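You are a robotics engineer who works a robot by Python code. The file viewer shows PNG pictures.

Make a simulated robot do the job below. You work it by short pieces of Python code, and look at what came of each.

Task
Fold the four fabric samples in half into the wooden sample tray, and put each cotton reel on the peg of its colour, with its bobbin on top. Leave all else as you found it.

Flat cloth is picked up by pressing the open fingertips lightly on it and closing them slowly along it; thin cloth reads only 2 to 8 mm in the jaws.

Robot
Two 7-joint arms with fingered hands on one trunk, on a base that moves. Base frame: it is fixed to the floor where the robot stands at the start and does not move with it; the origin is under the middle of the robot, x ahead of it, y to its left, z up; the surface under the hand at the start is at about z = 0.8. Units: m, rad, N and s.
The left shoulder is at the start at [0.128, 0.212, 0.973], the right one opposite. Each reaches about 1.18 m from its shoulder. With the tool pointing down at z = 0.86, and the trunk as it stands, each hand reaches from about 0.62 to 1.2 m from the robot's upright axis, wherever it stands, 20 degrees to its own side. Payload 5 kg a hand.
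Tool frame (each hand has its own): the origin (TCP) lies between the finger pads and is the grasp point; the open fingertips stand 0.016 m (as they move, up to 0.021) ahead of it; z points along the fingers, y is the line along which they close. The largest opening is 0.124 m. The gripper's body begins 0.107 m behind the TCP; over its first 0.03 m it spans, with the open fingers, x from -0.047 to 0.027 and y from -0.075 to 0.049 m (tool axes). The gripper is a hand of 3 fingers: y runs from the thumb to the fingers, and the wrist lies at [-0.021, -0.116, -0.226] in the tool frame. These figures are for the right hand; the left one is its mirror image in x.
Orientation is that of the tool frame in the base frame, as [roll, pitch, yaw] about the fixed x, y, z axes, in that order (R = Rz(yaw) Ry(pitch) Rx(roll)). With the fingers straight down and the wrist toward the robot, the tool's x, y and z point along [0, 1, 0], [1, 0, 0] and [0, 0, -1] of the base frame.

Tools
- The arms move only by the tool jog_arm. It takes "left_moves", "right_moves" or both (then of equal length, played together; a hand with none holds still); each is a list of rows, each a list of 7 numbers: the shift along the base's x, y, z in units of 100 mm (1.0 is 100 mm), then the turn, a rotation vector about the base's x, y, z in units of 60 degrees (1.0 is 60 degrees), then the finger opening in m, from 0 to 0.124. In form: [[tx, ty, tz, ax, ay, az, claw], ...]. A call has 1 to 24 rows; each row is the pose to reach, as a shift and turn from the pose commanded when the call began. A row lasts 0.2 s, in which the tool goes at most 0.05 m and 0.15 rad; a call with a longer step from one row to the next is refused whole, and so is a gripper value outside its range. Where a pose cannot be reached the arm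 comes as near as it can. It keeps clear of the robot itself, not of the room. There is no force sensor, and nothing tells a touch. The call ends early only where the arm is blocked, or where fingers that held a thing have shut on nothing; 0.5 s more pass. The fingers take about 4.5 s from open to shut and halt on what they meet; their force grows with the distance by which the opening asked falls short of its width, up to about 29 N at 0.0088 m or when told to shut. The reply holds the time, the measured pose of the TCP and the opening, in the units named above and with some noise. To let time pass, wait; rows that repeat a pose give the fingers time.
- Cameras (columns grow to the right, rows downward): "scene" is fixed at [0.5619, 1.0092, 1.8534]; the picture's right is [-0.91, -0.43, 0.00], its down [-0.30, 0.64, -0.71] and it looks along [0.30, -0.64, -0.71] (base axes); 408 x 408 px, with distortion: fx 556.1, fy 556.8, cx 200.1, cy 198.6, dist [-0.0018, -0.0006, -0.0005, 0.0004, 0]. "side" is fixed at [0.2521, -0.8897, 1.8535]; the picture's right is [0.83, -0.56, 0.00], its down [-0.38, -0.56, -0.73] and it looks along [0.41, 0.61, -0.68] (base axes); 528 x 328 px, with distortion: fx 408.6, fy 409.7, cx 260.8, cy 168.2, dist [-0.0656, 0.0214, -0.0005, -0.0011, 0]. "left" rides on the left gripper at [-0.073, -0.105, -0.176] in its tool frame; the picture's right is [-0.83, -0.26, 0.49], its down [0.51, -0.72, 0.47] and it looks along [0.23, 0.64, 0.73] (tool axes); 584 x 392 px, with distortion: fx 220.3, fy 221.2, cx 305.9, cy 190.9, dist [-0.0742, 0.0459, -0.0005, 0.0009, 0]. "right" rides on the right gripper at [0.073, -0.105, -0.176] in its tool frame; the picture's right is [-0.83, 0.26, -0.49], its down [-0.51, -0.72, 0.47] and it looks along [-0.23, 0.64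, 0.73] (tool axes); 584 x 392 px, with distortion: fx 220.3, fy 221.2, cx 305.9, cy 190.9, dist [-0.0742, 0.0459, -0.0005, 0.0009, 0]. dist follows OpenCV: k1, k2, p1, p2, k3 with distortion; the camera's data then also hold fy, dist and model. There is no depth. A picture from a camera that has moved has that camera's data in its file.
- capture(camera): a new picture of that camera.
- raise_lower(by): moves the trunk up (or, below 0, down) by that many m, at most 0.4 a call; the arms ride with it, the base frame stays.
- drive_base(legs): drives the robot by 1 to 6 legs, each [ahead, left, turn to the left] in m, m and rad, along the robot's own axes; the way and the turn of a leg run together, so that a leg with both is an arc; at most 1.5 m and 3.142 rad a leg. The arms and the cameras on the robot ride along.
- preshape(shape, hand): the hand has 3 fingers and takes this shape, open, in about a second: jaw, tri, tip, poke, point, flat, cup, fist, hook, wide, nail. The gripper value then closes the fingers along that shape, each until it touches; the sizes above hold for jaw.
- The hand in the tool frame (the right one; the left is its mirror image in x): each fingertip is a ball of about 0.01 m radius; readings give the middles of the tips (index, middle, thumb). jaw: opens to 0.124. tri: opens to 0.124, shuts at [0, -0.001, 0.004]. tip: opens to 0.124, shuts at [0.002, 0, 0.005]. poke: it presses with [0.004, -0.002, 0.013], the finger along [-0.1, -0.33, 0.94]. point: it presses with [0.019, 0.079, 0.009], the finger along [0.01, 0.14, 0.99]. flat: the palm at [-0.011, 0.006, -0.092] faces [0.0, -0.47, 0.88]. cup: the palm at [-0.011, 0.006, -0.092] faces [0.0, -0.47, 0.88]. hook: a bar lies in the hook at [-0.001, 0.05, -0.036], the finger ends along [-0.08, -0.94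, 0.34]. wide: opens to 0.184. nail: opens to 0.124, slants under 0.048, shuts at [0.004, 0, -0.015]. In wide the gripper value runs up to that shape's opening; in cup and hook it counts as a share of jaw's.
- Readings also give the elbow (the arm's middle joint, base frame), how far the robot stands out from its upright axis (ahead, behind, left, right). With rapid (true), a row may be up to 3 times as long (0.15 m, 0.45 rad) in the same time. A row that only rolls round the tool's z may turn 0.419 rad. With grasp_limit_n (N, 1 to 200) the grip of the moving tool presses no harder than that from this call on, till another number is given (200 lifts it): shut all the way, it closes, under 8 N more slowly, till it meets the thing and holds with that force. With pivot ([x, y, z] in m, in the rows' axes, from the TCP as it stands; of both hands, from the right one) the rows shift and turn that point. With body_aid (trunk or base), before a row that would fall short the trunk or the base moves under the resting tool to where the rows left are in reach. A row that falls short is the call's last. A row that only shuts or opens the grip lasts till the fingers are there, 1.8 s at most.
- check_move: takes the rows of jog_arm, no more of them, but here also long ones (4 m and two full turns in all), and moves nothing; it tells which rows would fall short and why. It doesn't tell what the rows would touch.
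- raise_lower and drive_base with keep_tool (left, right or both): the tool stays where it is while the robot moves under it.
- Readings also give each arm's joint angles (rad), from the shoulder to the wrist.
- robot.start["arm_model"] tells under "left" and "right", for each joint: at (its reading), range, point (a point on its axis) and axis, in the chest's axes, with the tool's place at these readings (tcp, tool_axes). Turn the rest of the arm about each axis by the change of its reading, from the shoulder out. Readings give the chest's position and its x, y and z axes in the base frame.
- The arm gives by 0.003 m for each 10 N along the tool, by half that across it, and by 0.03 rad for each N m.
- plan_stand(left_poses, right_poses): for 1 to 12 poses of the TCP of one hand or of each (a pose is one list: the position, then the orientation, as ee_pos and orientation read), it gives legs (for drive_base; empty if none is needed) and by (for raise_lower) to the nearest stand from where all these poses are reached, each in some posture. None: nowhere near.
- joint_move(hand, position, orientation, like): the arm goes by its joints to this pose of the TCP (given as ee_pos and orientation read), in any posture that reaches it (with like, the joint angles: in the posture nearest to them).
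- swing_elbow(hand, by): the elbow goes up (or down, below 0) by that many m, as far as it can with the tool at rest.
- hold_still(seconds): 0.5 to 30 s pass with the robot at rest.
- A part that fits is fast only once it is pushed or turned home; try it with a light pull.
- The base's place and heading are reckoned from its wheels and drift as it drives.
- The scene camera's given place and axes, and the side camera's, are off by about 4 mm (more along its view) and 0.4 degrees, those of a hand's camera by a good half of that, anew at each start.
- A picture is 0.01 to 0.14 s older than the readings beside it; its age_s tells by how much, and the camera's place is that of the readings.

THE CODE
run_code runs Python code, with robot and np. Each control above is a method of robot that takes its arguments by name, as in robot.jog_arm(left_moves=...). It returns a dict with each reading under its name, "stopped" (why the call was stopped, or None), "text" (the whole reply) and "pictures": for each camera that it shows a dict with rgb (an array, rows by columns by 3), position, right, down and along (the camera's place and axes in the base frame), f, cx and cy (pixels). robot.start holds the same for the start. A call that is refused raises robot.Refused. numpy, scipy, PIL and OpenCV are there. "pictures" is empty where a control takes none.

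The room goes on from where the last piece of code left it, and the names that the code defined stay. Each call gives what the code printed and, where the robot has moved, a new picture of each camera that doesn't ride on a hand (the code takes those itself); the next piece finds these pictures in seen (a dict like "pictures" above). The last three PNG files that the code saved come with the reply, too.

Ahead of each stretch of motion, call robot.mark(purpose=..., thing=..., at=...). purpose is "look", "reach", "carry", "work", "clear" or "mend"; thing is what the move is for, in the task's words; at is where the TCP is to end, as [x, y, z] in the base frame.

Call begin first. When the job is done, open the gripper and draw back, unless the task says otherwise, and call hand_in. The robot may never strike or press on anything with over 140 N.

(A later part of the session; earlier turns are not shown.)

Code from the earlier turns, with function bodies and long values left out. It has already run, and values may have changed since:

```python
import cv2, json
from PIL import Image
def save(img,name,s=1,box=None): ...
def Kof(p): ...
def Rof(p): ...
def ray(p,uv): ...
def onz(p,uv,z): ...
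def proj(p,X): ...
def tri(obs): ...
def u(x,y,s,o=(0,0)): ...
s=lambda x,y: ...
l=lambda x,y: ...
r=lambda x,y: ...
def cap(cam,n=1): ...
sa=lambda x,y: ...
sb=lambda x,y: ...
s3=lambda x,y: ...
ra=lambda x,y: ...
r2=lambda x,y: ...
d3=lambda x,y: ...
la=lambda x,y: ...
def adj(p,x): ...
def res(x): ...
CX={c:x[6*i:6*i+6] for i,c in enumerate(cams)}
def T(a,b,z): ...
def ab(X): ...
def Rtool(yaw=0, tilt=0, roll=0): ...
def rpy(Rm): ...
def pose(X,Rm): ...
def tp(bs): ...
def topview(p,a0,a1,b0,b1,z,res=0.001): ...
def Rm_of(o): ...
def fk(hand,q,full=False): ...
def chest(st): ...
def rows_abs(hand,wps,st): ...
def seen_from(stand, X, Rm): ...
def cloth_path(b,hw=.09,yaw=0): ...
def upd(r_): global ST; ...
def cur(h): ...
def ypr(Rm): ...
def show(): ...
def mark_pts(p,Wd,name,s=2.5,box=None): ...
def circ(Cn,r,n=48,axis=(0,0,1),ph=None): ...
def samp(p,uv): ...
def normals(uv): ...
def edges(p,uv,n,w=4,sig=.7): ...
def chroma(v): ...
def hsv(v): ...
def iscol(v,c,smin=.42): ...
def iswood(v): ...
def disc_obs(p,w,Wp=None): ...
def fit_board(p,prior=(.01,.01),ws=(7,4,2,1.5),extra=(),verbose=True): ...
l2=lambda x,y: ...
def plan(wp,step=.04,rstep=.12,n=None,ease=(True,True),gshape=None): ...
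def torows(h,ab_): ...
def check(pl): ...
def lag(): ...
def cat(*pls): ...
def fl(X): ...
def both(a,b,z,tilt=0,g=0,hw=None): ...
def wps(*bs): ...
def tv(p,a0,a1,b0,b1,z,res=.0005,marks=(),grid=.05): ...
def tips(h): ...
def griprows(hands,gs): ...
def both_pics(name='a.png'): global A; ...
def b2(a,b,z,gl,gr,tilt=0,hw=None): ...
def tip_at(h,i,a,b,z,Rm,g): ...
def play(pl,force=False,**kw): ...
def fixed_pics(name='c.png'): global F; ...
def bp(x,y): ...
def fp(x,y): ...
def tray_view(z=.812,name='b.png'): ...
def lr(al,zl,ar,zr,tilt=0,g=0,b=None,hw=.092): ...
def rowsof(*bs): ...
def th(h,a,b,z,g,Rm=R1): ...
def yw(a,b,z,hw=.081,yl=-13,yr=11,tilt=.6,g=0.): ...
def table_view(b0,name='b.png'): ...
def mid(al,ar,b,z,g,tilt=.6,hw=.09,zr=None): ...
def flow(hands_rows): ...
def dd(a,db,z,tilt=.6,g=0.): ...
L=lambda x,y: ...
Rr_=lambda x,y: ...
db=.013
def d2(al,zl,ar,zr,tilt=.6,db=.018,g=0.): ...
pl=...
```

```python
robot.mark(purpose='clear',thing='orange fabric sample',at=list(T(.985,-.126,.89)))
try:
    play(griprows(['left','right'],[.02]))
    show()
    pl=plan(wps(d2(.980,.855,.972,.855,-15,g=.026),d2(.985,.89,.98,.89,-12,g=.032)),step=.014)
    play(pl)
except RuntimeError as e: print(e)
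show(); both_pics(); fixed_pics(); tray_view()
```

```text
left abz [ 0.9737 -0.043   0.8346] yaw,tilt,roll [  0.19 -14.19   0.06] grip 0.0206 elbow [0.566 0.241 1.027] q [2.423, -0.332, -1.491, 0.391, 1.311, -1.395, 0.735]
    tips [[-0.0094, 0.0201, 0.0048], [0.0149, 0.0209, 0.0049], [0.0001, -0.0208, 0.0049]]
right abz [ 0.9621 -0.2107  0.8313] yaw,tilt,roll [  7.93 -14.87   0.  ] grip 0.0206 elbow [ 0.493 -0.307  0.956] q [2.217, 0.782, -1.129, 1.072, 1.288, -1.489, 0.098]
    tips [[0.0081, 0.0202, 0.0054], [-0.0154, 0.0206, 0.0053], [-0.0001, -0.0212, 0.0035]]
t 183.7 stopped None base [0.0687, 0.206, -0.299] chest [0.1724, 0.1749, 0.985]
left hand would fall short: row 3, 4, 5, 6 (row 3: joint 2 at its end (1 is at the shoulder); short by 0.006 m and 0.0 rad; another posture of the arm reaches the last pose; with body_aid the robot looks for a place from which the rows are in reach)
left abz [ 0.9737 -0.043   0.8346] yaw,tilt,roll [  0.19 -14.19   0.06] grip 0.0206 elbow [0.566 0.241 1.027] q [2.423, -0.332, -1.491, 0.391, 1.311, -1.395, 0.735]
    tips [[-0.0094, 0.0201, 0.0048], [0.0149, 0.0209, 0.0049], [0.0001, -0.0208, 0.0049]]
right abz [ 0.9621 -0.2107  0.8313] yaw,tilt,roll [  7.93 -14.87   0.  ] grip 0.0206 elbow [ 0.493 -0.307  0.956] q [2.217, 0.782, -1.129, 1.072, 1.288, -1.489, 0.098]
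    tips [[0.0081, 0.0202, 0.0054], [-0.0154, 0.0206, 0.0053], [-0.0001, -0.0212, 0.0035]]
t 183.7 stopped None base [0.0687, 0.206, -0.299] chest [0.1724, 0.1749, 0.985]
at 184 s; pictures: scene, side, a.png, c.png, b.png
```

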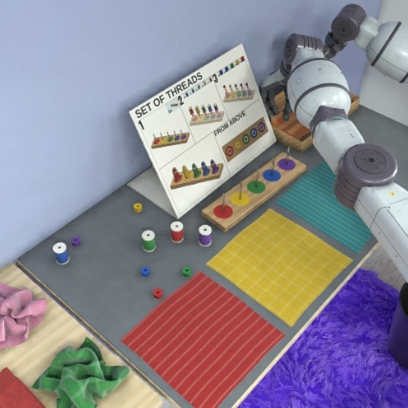

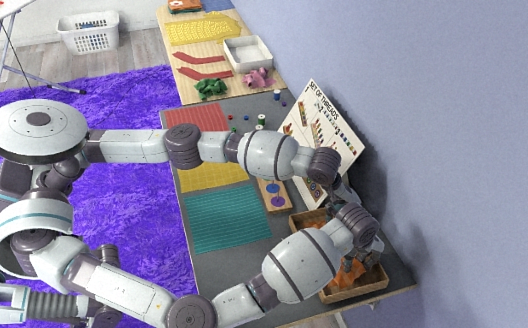

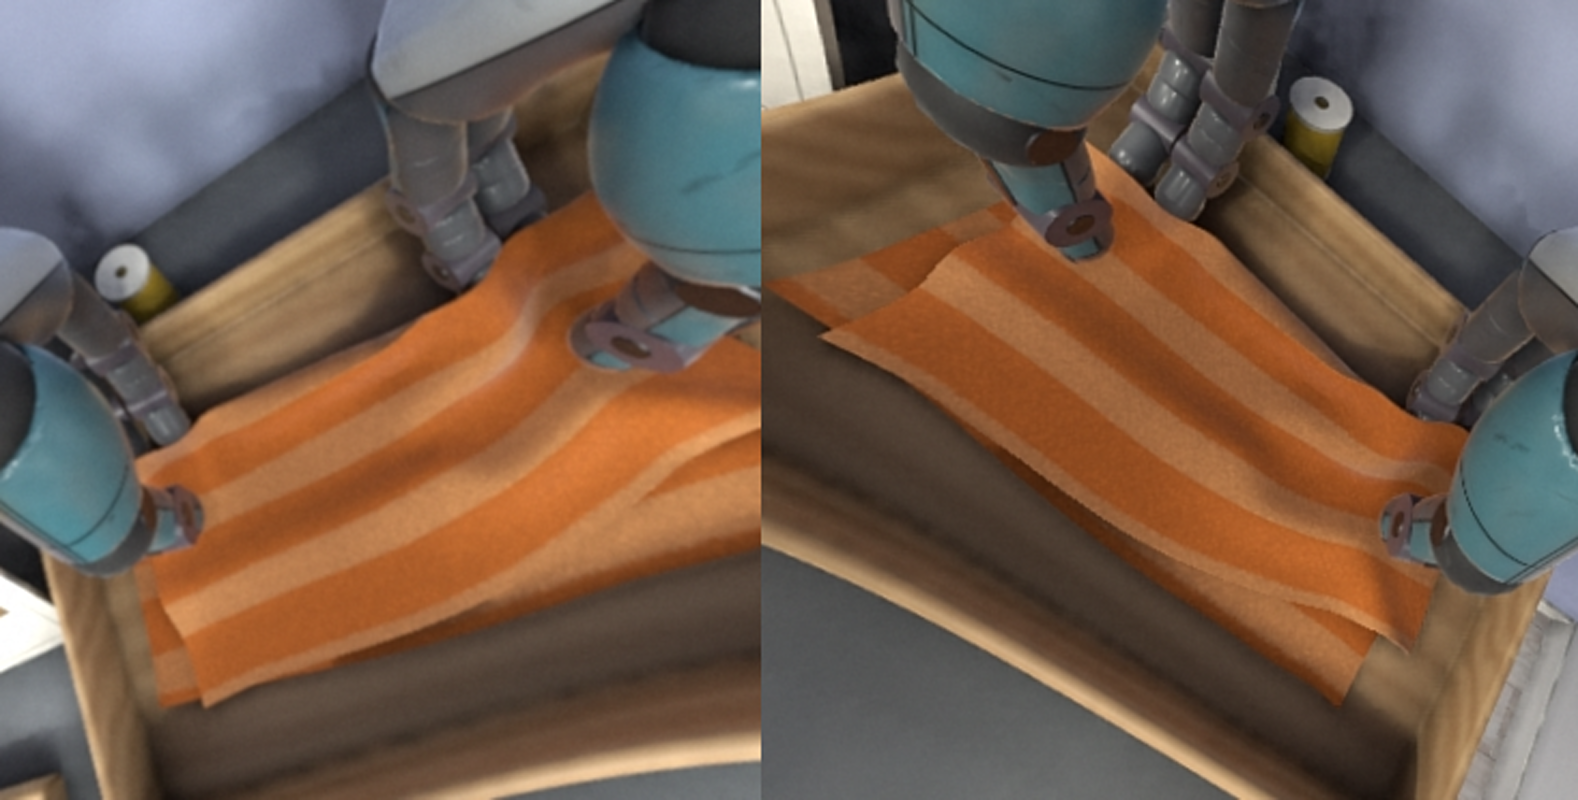

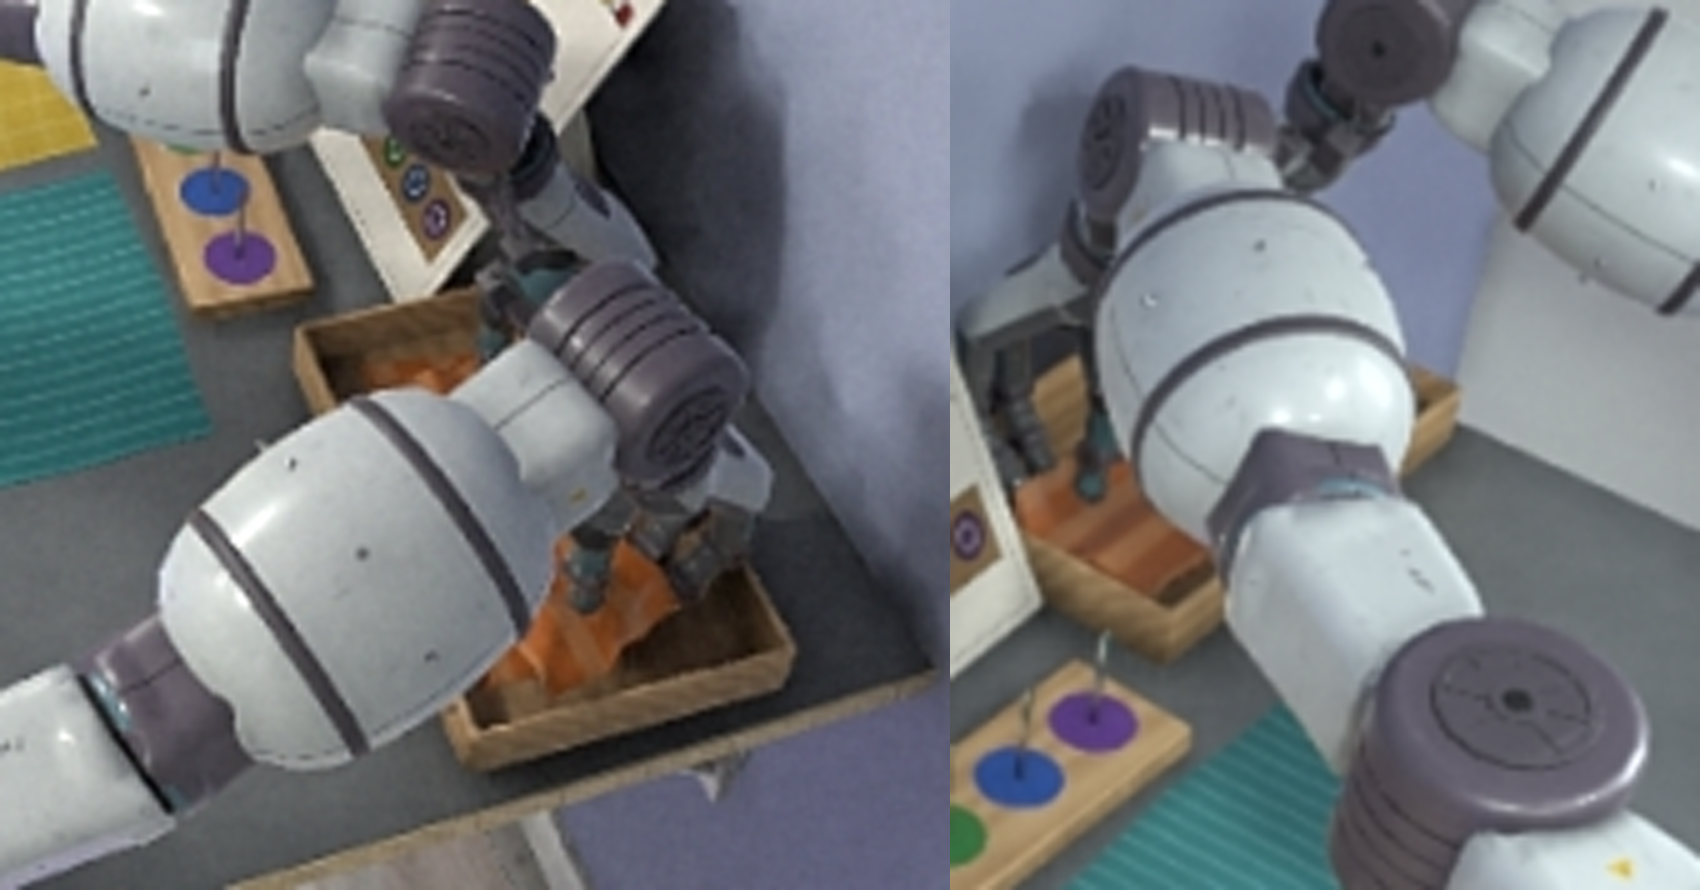

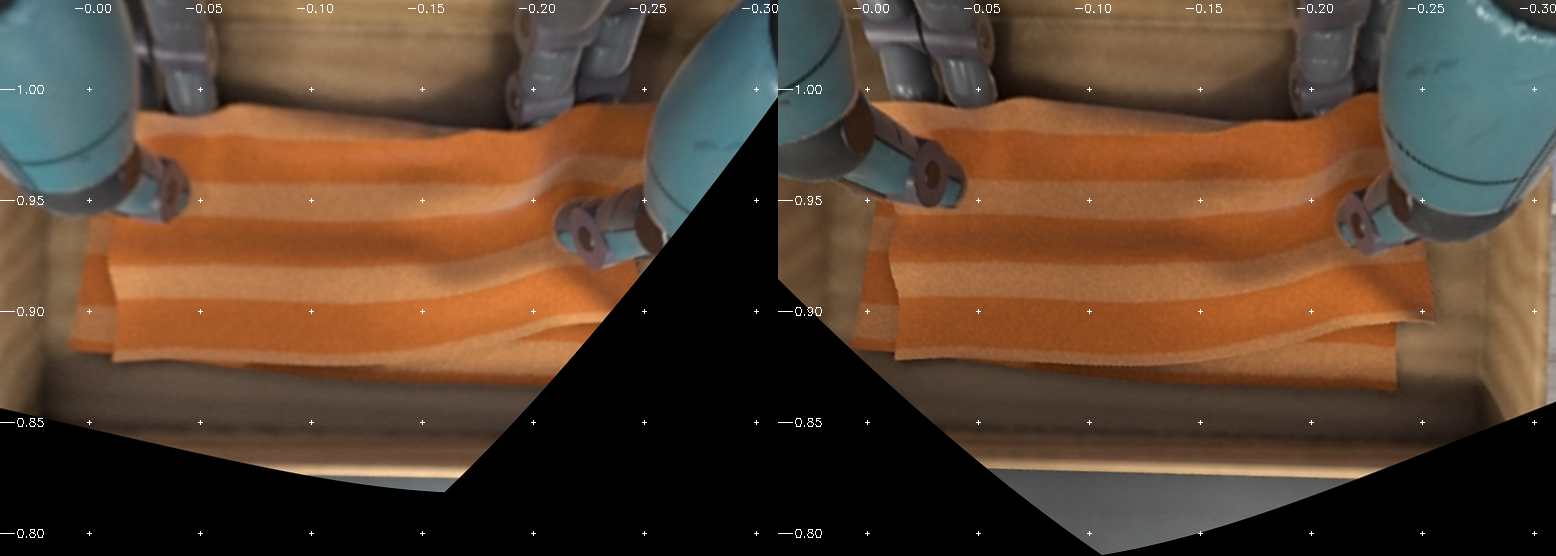

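```python
robot.mark(purpose='clear',thing='orange fabric sample',at=list(T(.96,-.126,.90)))
try:
    pl=plan(wps(d2(.974,.852,.967,.852,-11,g=.02),d2(.968,.88,.968,.88,-5,g=.02),d2(.95,.91,.95,.91,0,g=.024)),step=.016)
    print(check(pl))
    play(pl)
except RuntimeError as e: print(e)
show(); both_pics(); fixed_pics(); tray_view()
```

```text
every row is in reach
left abz [ 0.9503 -0.0424  0.9092] yaw,tilt,roll [ 0.19 -0.32  0.  ] grip 0.0248 elbow [0.588 0.341 1.076] q [2.529, -0.115, -1.564, 0.929, 1.204, -1.372, 1.079]
    tips [[-0.009, 0.022, 0.0055], [0.0162, 0.0219, 0.0052], [0.0002, -0.0234, 0.0042]]
right abz [ 0.9499 -0.2096  0.9095] yaw,tilt,roll [ 7.99  0.03 -0.29] grip 0.0238 elbow [ 0.446 -0.355  0.962] q [2.218, 0.922, -1.058, 1.326, 1.264, -1.358, 0.202]
    tips [[0.008, 0.0224, 0.0056], [-0.0149, 0.0211, 0.0042], [-0.0009, -0.0235, 0.0039]]
t 186.3 stopped None base [0.0687, 0.2061, -0.299] chest [0.1736, 0.1744, 0.9838]
at 186 s; pictures: scene, side, a.png, c.png, b.png
```

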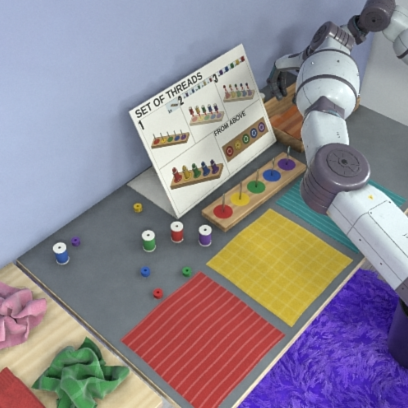

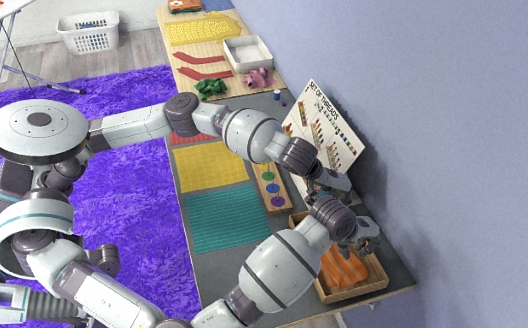

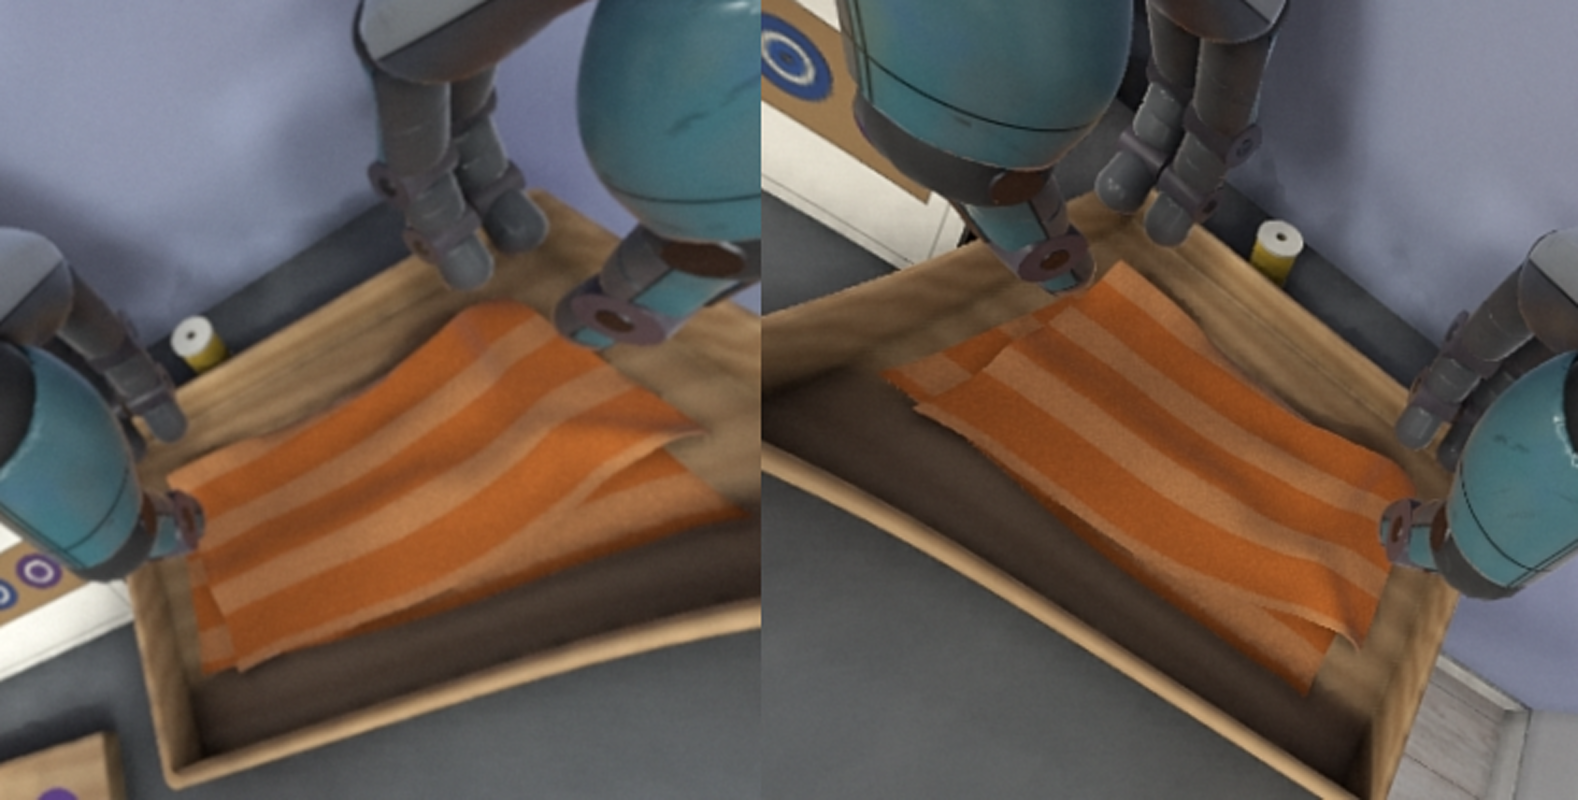

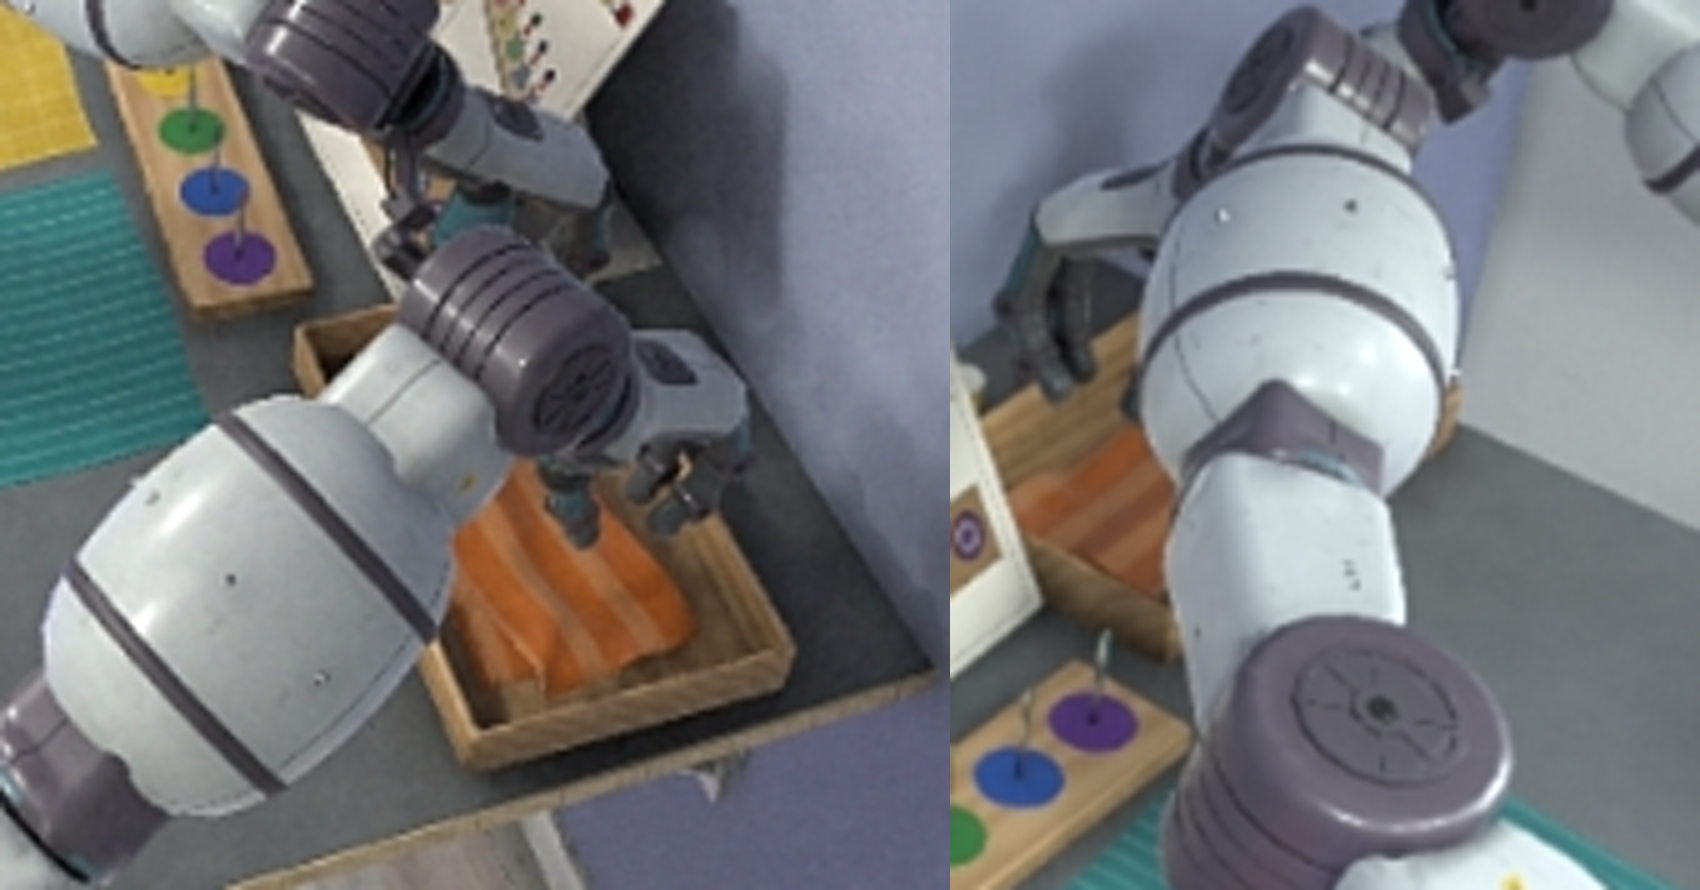

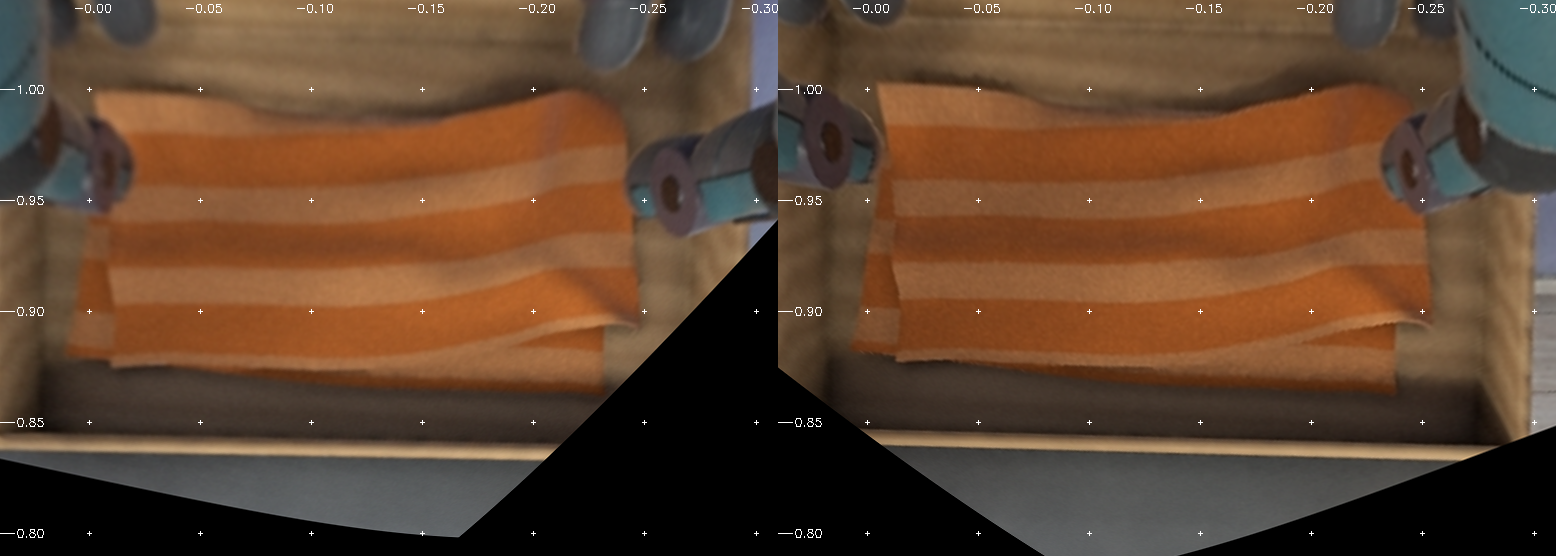

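```python
A={c:cap(c,3) for c in('left','right')}
a=cv2.resize(A['left']['rgb'][140:290,420:584],None,fx=6,fy=6,interpolation=cv2.INTER_CUBIC)
b=cv2.resize(A['right']['rgb'][210:360,160:324],None,fx=6,fy=6,interpolation=cv2.INTER_CUBIC)
Image.fromarray(np.hstack([a,b])).save('d.png')
for nm,ob in dict(tr=[bp(703,432),bp(1357,650)],br=[bp(745,515),bp(1307,693)],tl=[bp(238,670),bp(915,408)],bl=[bp(202,675),bp(882,372)],ridge=[bp(570,420),bp(1322,565)],crl=[bp(168,478),bp(1120,262)]).items():
    X,e=tri(ob); print(nm,ab(X).round(4),e)
for nm,p in dict(nl=fp(296,328),nr=fp(470,740),fr=fp(795,648)).items(): print(nm,ab(onz(*p,.838)).round(4))
print('near-left outer', ab(onz(*bp(170,788),.838)).round(4))
```

```text
tr [ 0.9034 -0.2731  0.7566] [array([-0.4, -0.8]), array([-0.5,  0.5])]
br [ 0.8678 -0.2536  0.76  ] [array([-1.2, -2.1]), array([-1.3,  1.2])]
tl [ 0.8799 -0.0013  0.7888] [array([-0. , -1.6]), array([-2.4,  0.7])]
bl [0.8843 0.0184 0.7945] [array([ 0.1, -2.3]), array([-3.9,  0.8])]
ridge [ 0.9162 -0.2102  0.8229] [array([-0.2, -0.5]), array([-0.4,  0.3])]
crl [ 1.0023 -0.0019  0.8057] [array([-0.1, -1.6]), array([-1.7,  0.7])]
nl [0.8432 0.0277 0.838 ]
nr [ 0.8345 -0.279   0.838 ]
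fr [ 1.0348 -0.2816  0.838 ]
near-left outer [0.8399 0.0303 0.838 ]
at 186 s; pictures: d.png
```

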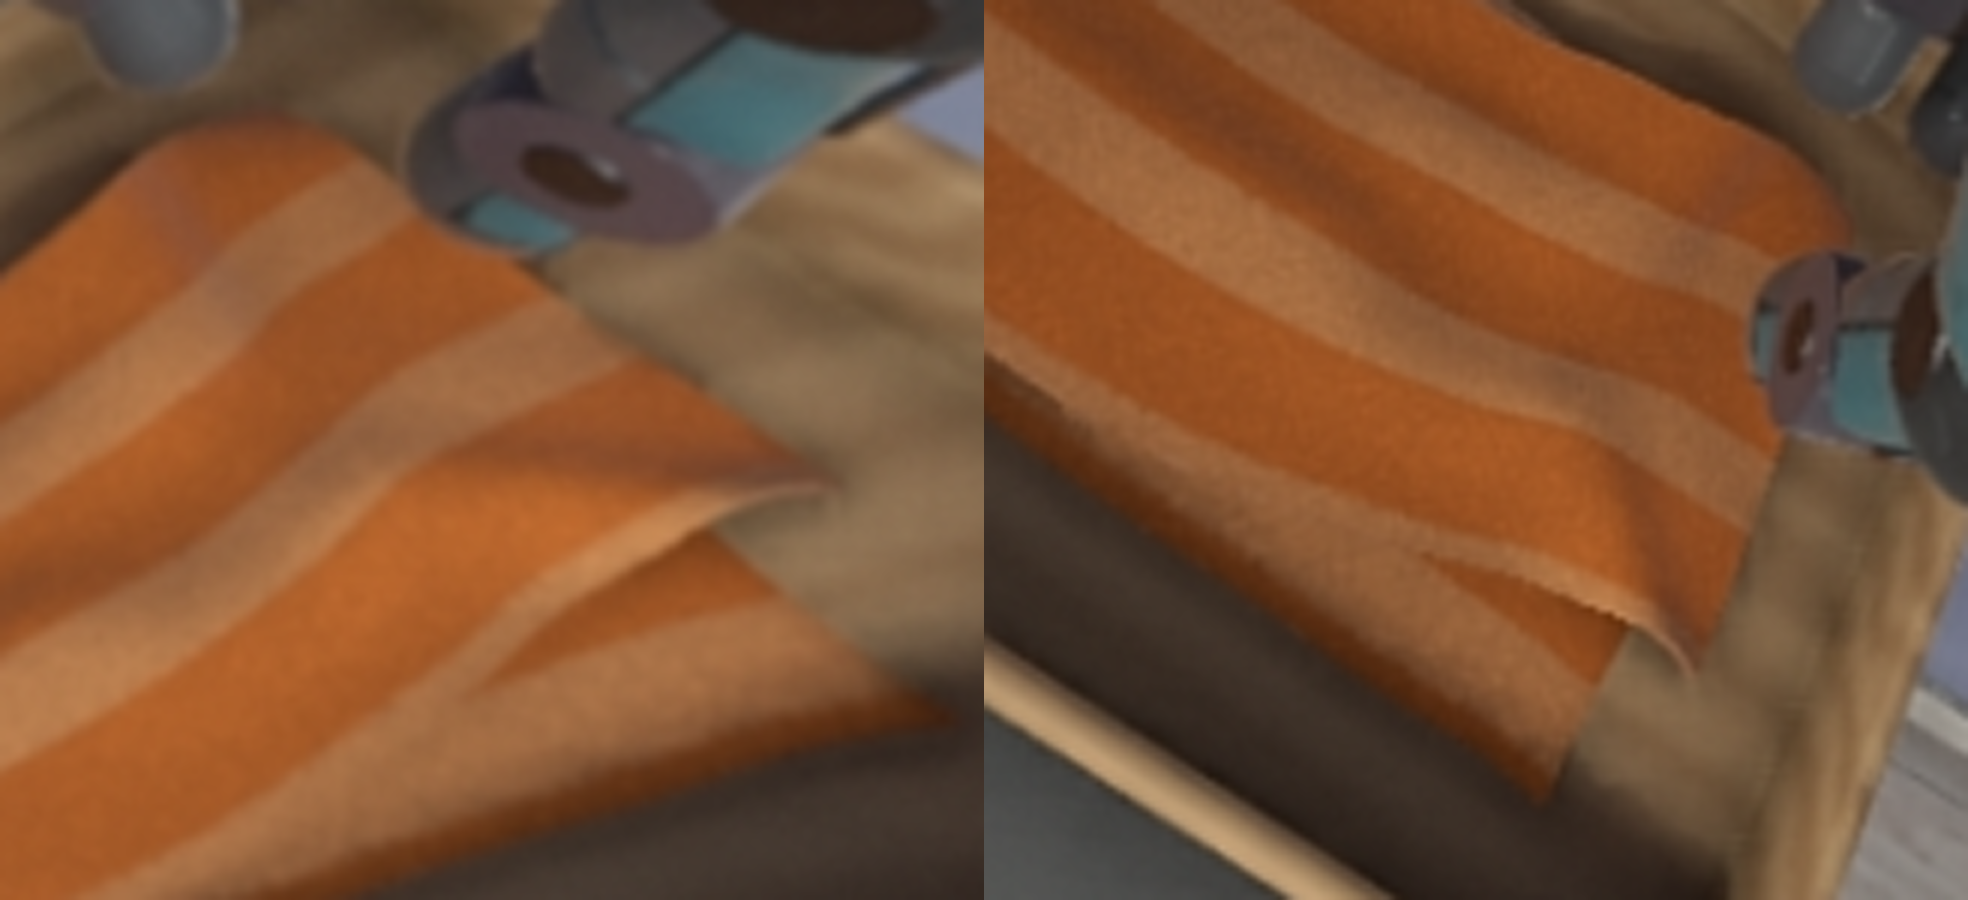

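```python
Fs=adj(cap('side',6),CX['side'])
Image.fromarray(np.hstack([tv(p,.84,1.02,-.29,-.13,.812,res=.00025,grid=.02) for p in (A['left'],Fs)])).save('d.png')
save(Fs['rgb'],'e.png',14,(310,250,385,305))
```

```text
at 186 s; pictures: d.png, e.png
```

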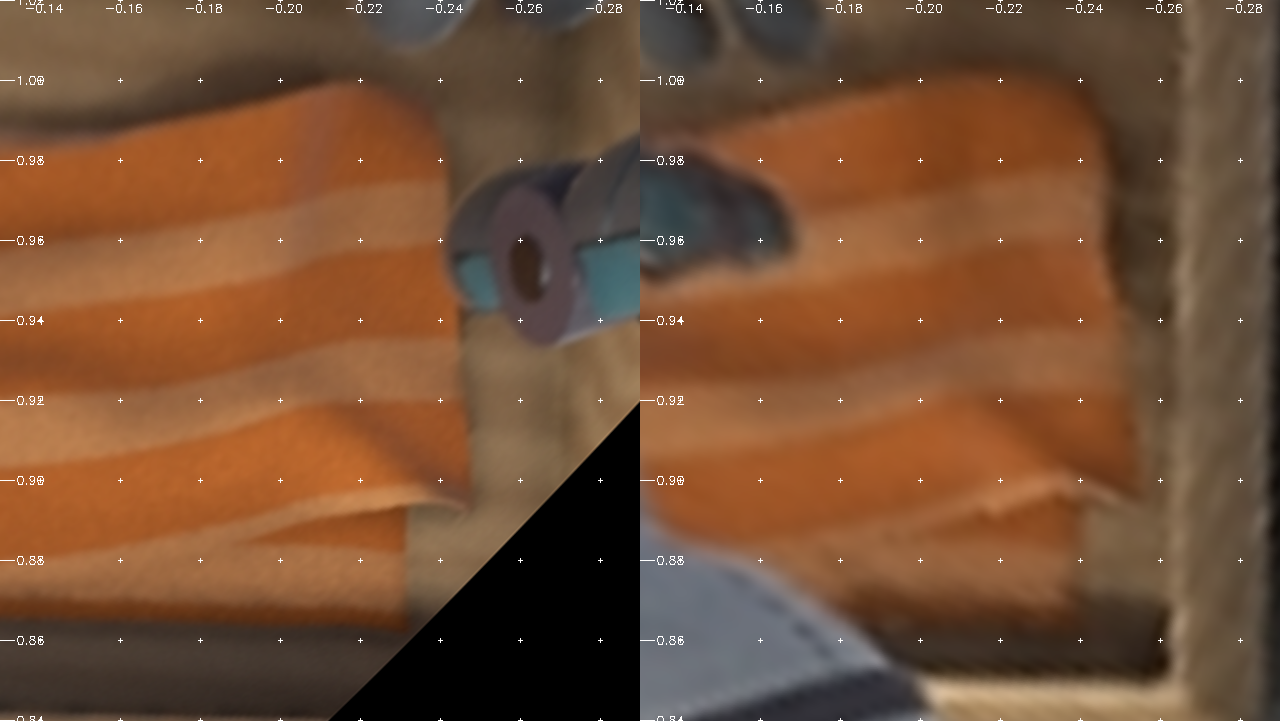

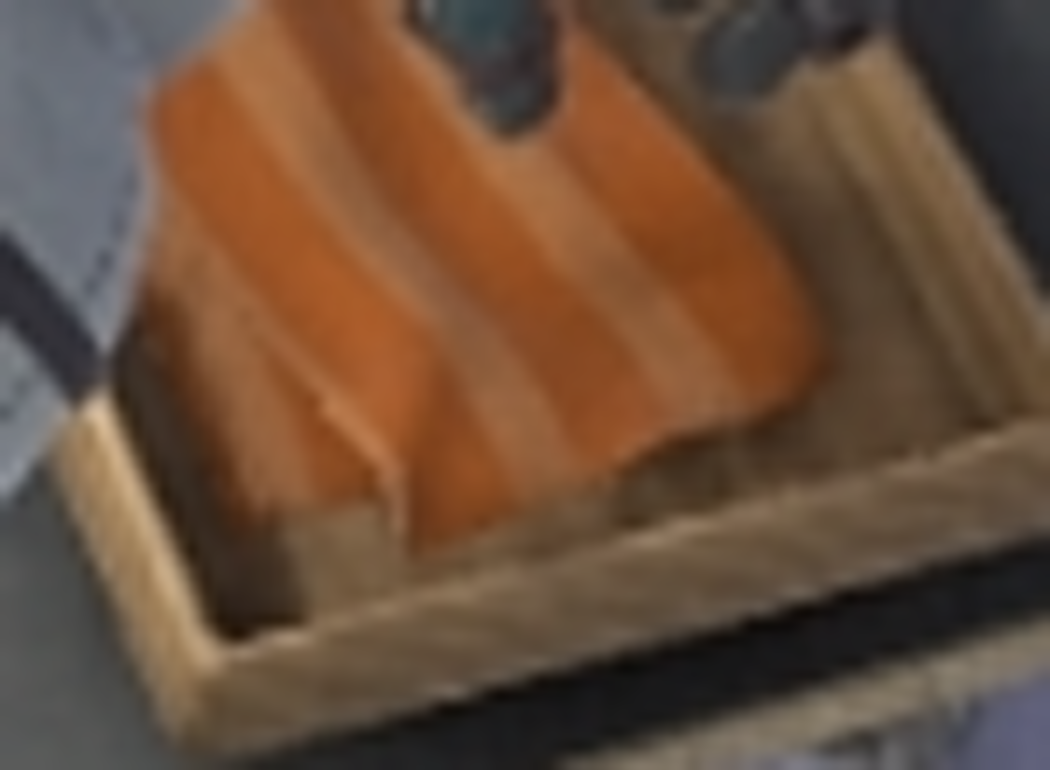

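```python
def hp(al,bl,ar,br,z,g,yr=0,tilt=.6,yl=0): return {'left':(T(al,bl,z),Rtool(yl,tilt),g),'right':(T(ar,br,z),Rtool(yr,tilt),g)}
B0=.116
robot.mark(purpose='reach',thing='teal fabric sample',at=list(T(.652,B0,.8137)))
pl=plan(wps(hp(.84,-.03,.84,-.203,.925,.032,5),hp(.72,.10,.72,-.078,.915,.032,1),hp(.657,B0+.085,.657,B0-.095,.87,.032),both(.652,B0,.835,.6,.032)),step=.04)
print(len(pl['left']),check(pl))
try: play(pl)
except RuntimeError as e: print(e)
show(); both_pics(); table_view(B0)
```

```text
14 every row is in reach
left abz [0.6516 0.2055 0.8342] yaw,tilt,roll [ 0.19  0.61 -0.11] grip 0.0311 elbow [0.532 0.67  1.067] q [2.539, 0.597, -1.593, 2.253, 1.14, -1.588, 1.658]
    tips [[-0.0092, 0.0247, 0.0051], [0.0157, 0.0248, 0.005], [0.0007, -0.026, 0.0041]]
right abz [0.652  0.0262 0.8347] yaw,tilt,roll [ 0.19  0.89 -0.06] grip 0.0315 elbow [ 0.39  -0.396  0.936] q [2.107, 1.065, -1.107, 2.374, 1.08, -1.628, 1.199]
    tips [[0.0091, 0.0257, 0.0052], [-0.0161, 0.0263, 0.005], [-0.0016, -0.0271, 0.0032]]
t 189.6 stopped None base [0.0687, 0.2061, -0.299] chest [0.1735, 0.1745, 0.9838]
at 190 s; pictures: scene, side, a.png, b.png
```

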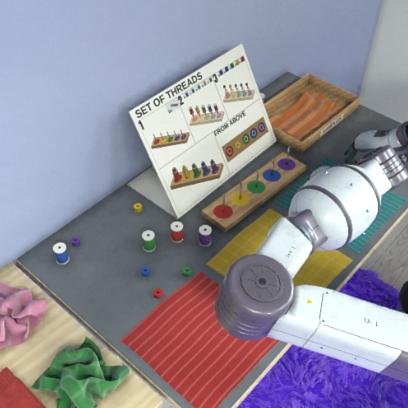

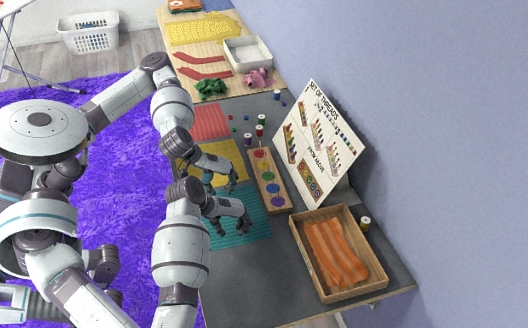

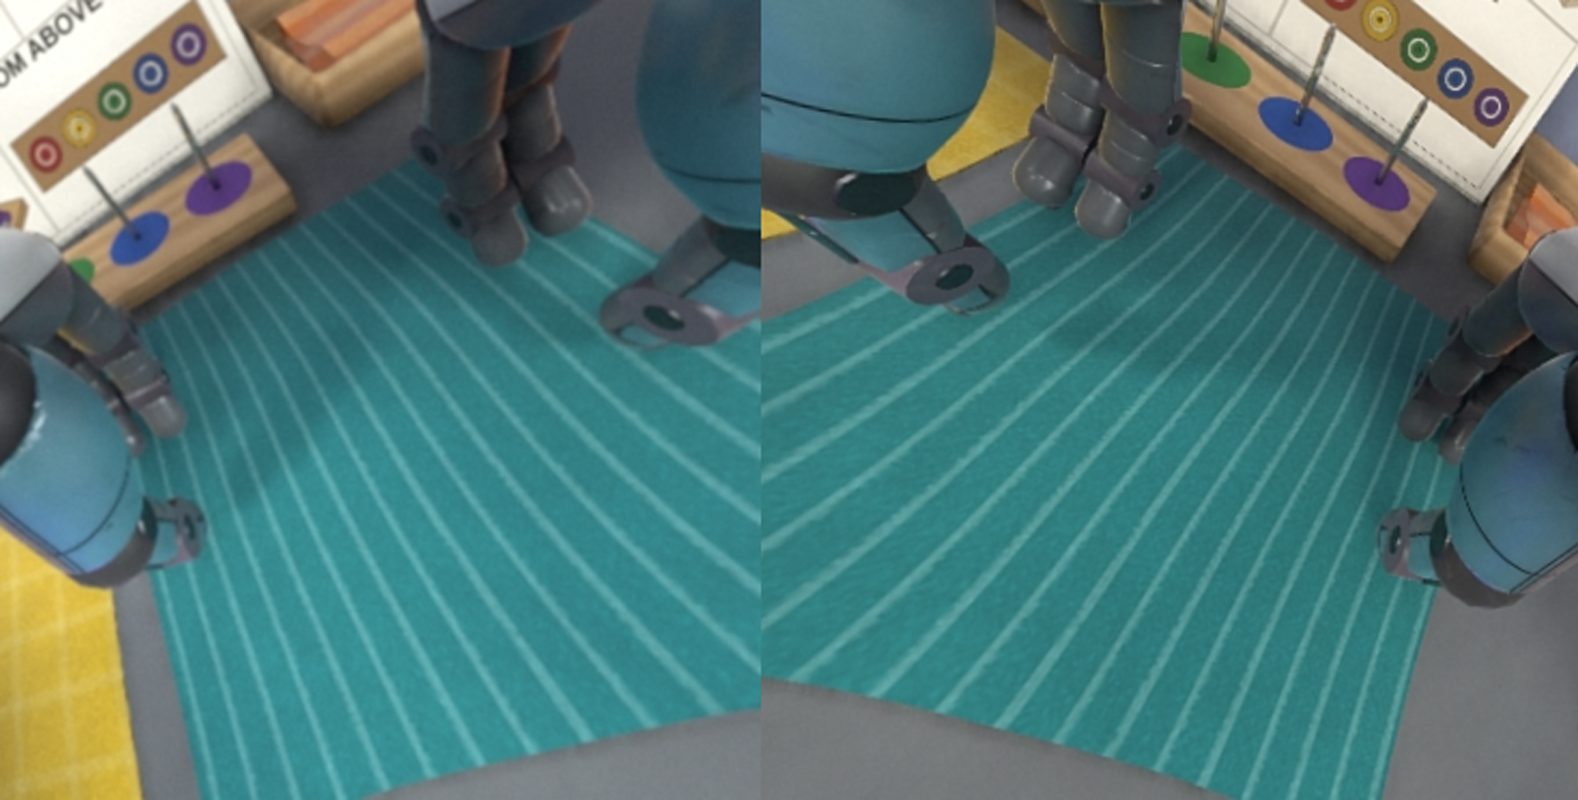

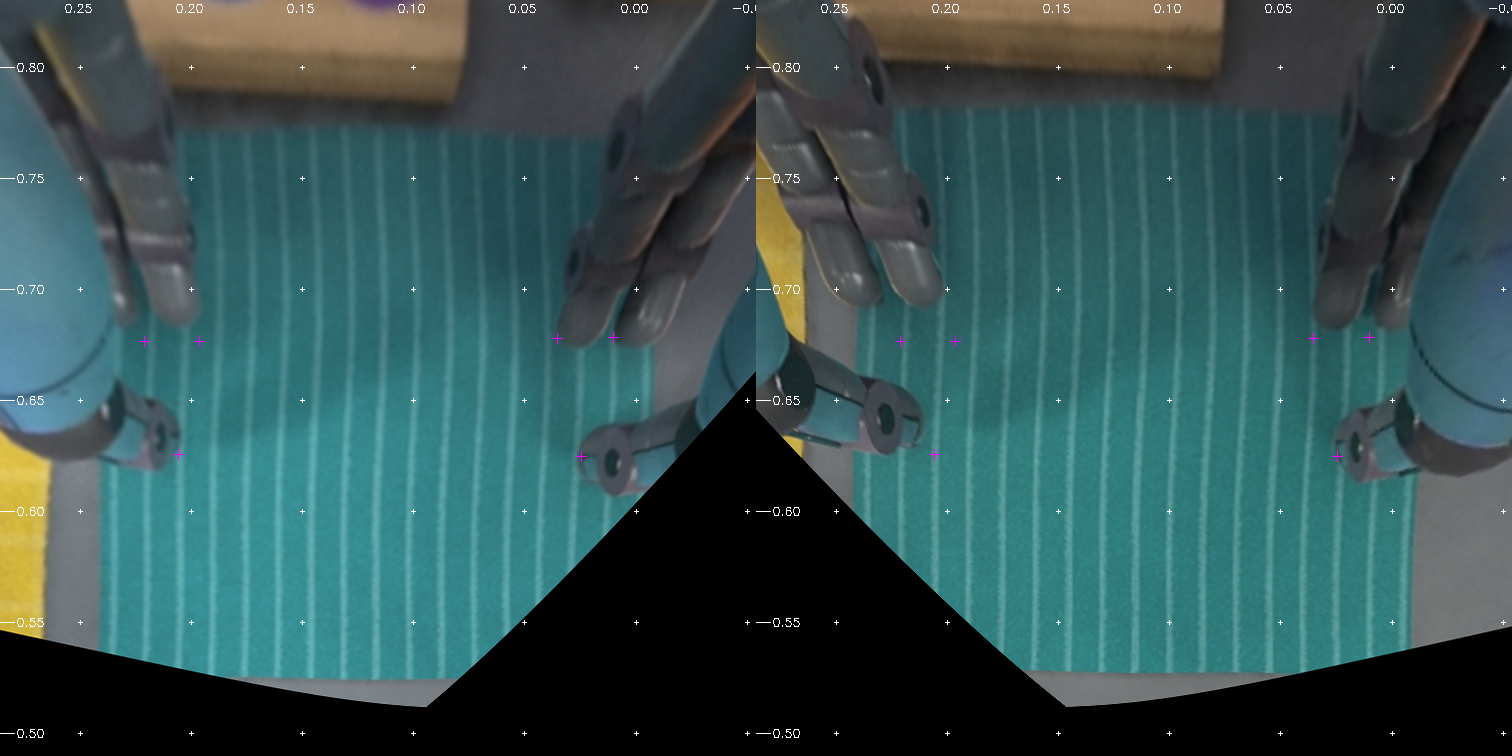

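```python
robot.mark(purpose='reach',thing='teal fabric sample',at=list(T(.652,B0,.8137)))
try:
    play(rowsof(*[both(.652,B0,z,.6,.036) for z in (.826,.819,.8155,.8137,.8137)]))
    print(lag()); show()
    play(griprows(['left','right'],[0.,0.]))
except RuntimeError as e: print(e)
print(lag()); show(); both_pics(); table_view(B0)
```

```text
{'left': array([-0.4, -0.3,  1.9]), 'right': array([-0.5,  0. ,  2.5])}
left abz [0.6516 0.2057 0.8156] yaw,tilt,roll [ 0.19  0.49 -0.23] grip 0.0367 elbow [0.534 0.67  1.059] q [2.522, 0.595, -1.621, 2.258, 1.107, -1.573, 1.674]
    tips [[-0.0085, 0.0275, 0.005], [0.0157, 0.0273, 0.0048], [-0.0003, -0.028, 0.0031]]
right abz [0.6515 0.026  0.8162] yaw,tilt,roll [ 0.19  0.72 -0.11] grip 0.036 elbow [ 0.386 -0.398  0.927] q [2.073, 1.072, -1.121, 2.381, 1.044, -1.607, 1.204]
    tips [[0.009, 0.0288, 0.0053], [-0.0154, 0.0281, 0.0049], [0.0001, -0.0276, 0.0026]]
t 191.0 stopped None base [0.0687, 0.2061, -0.299] chest [0.1731, 0.1747, 0.9837]
{'left': array([-1. , -1.1,  1.8]), 'right': array([-1. ,  0.1,  1. ])}
left abz [0.651  0.2049 0.8155] yaw,tilt,roll [ 0.19  0.38 -0.17] grip 0.0 elbow [0.534 0.67  1.059] q [2.522, 0.595, -1.621, 2.258, 1.107, -1.573, 1.674]
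    tips [[-0.0087, 0.0018, 0.0037], [0.0147, -0.0007, 0.0045], [0.0017, -0.0082, 0.0037]]
right abz [0.651  0.0261 0.8147] yaw,tilt,roll [ 0.08  0.61 -0.11] grip 0.0 elbow [ 0.385 -0.398  0.926] q [2.072, 1.072, -1.121, 2.381, 1.045, -1.607, 1.204]
    tips [[0.0092, -0.0003, 0.0036], [-0.0141, -0.0031, 0.0024], [-0.0005, -0.0113, 0.0021]]
t 193.8 stopped None base [0.0687, 0.206, -0.299] chest [0.1728, 0.1744, 0.9839]
at 194 s; pictures: scene, side, a.png, b.png
```

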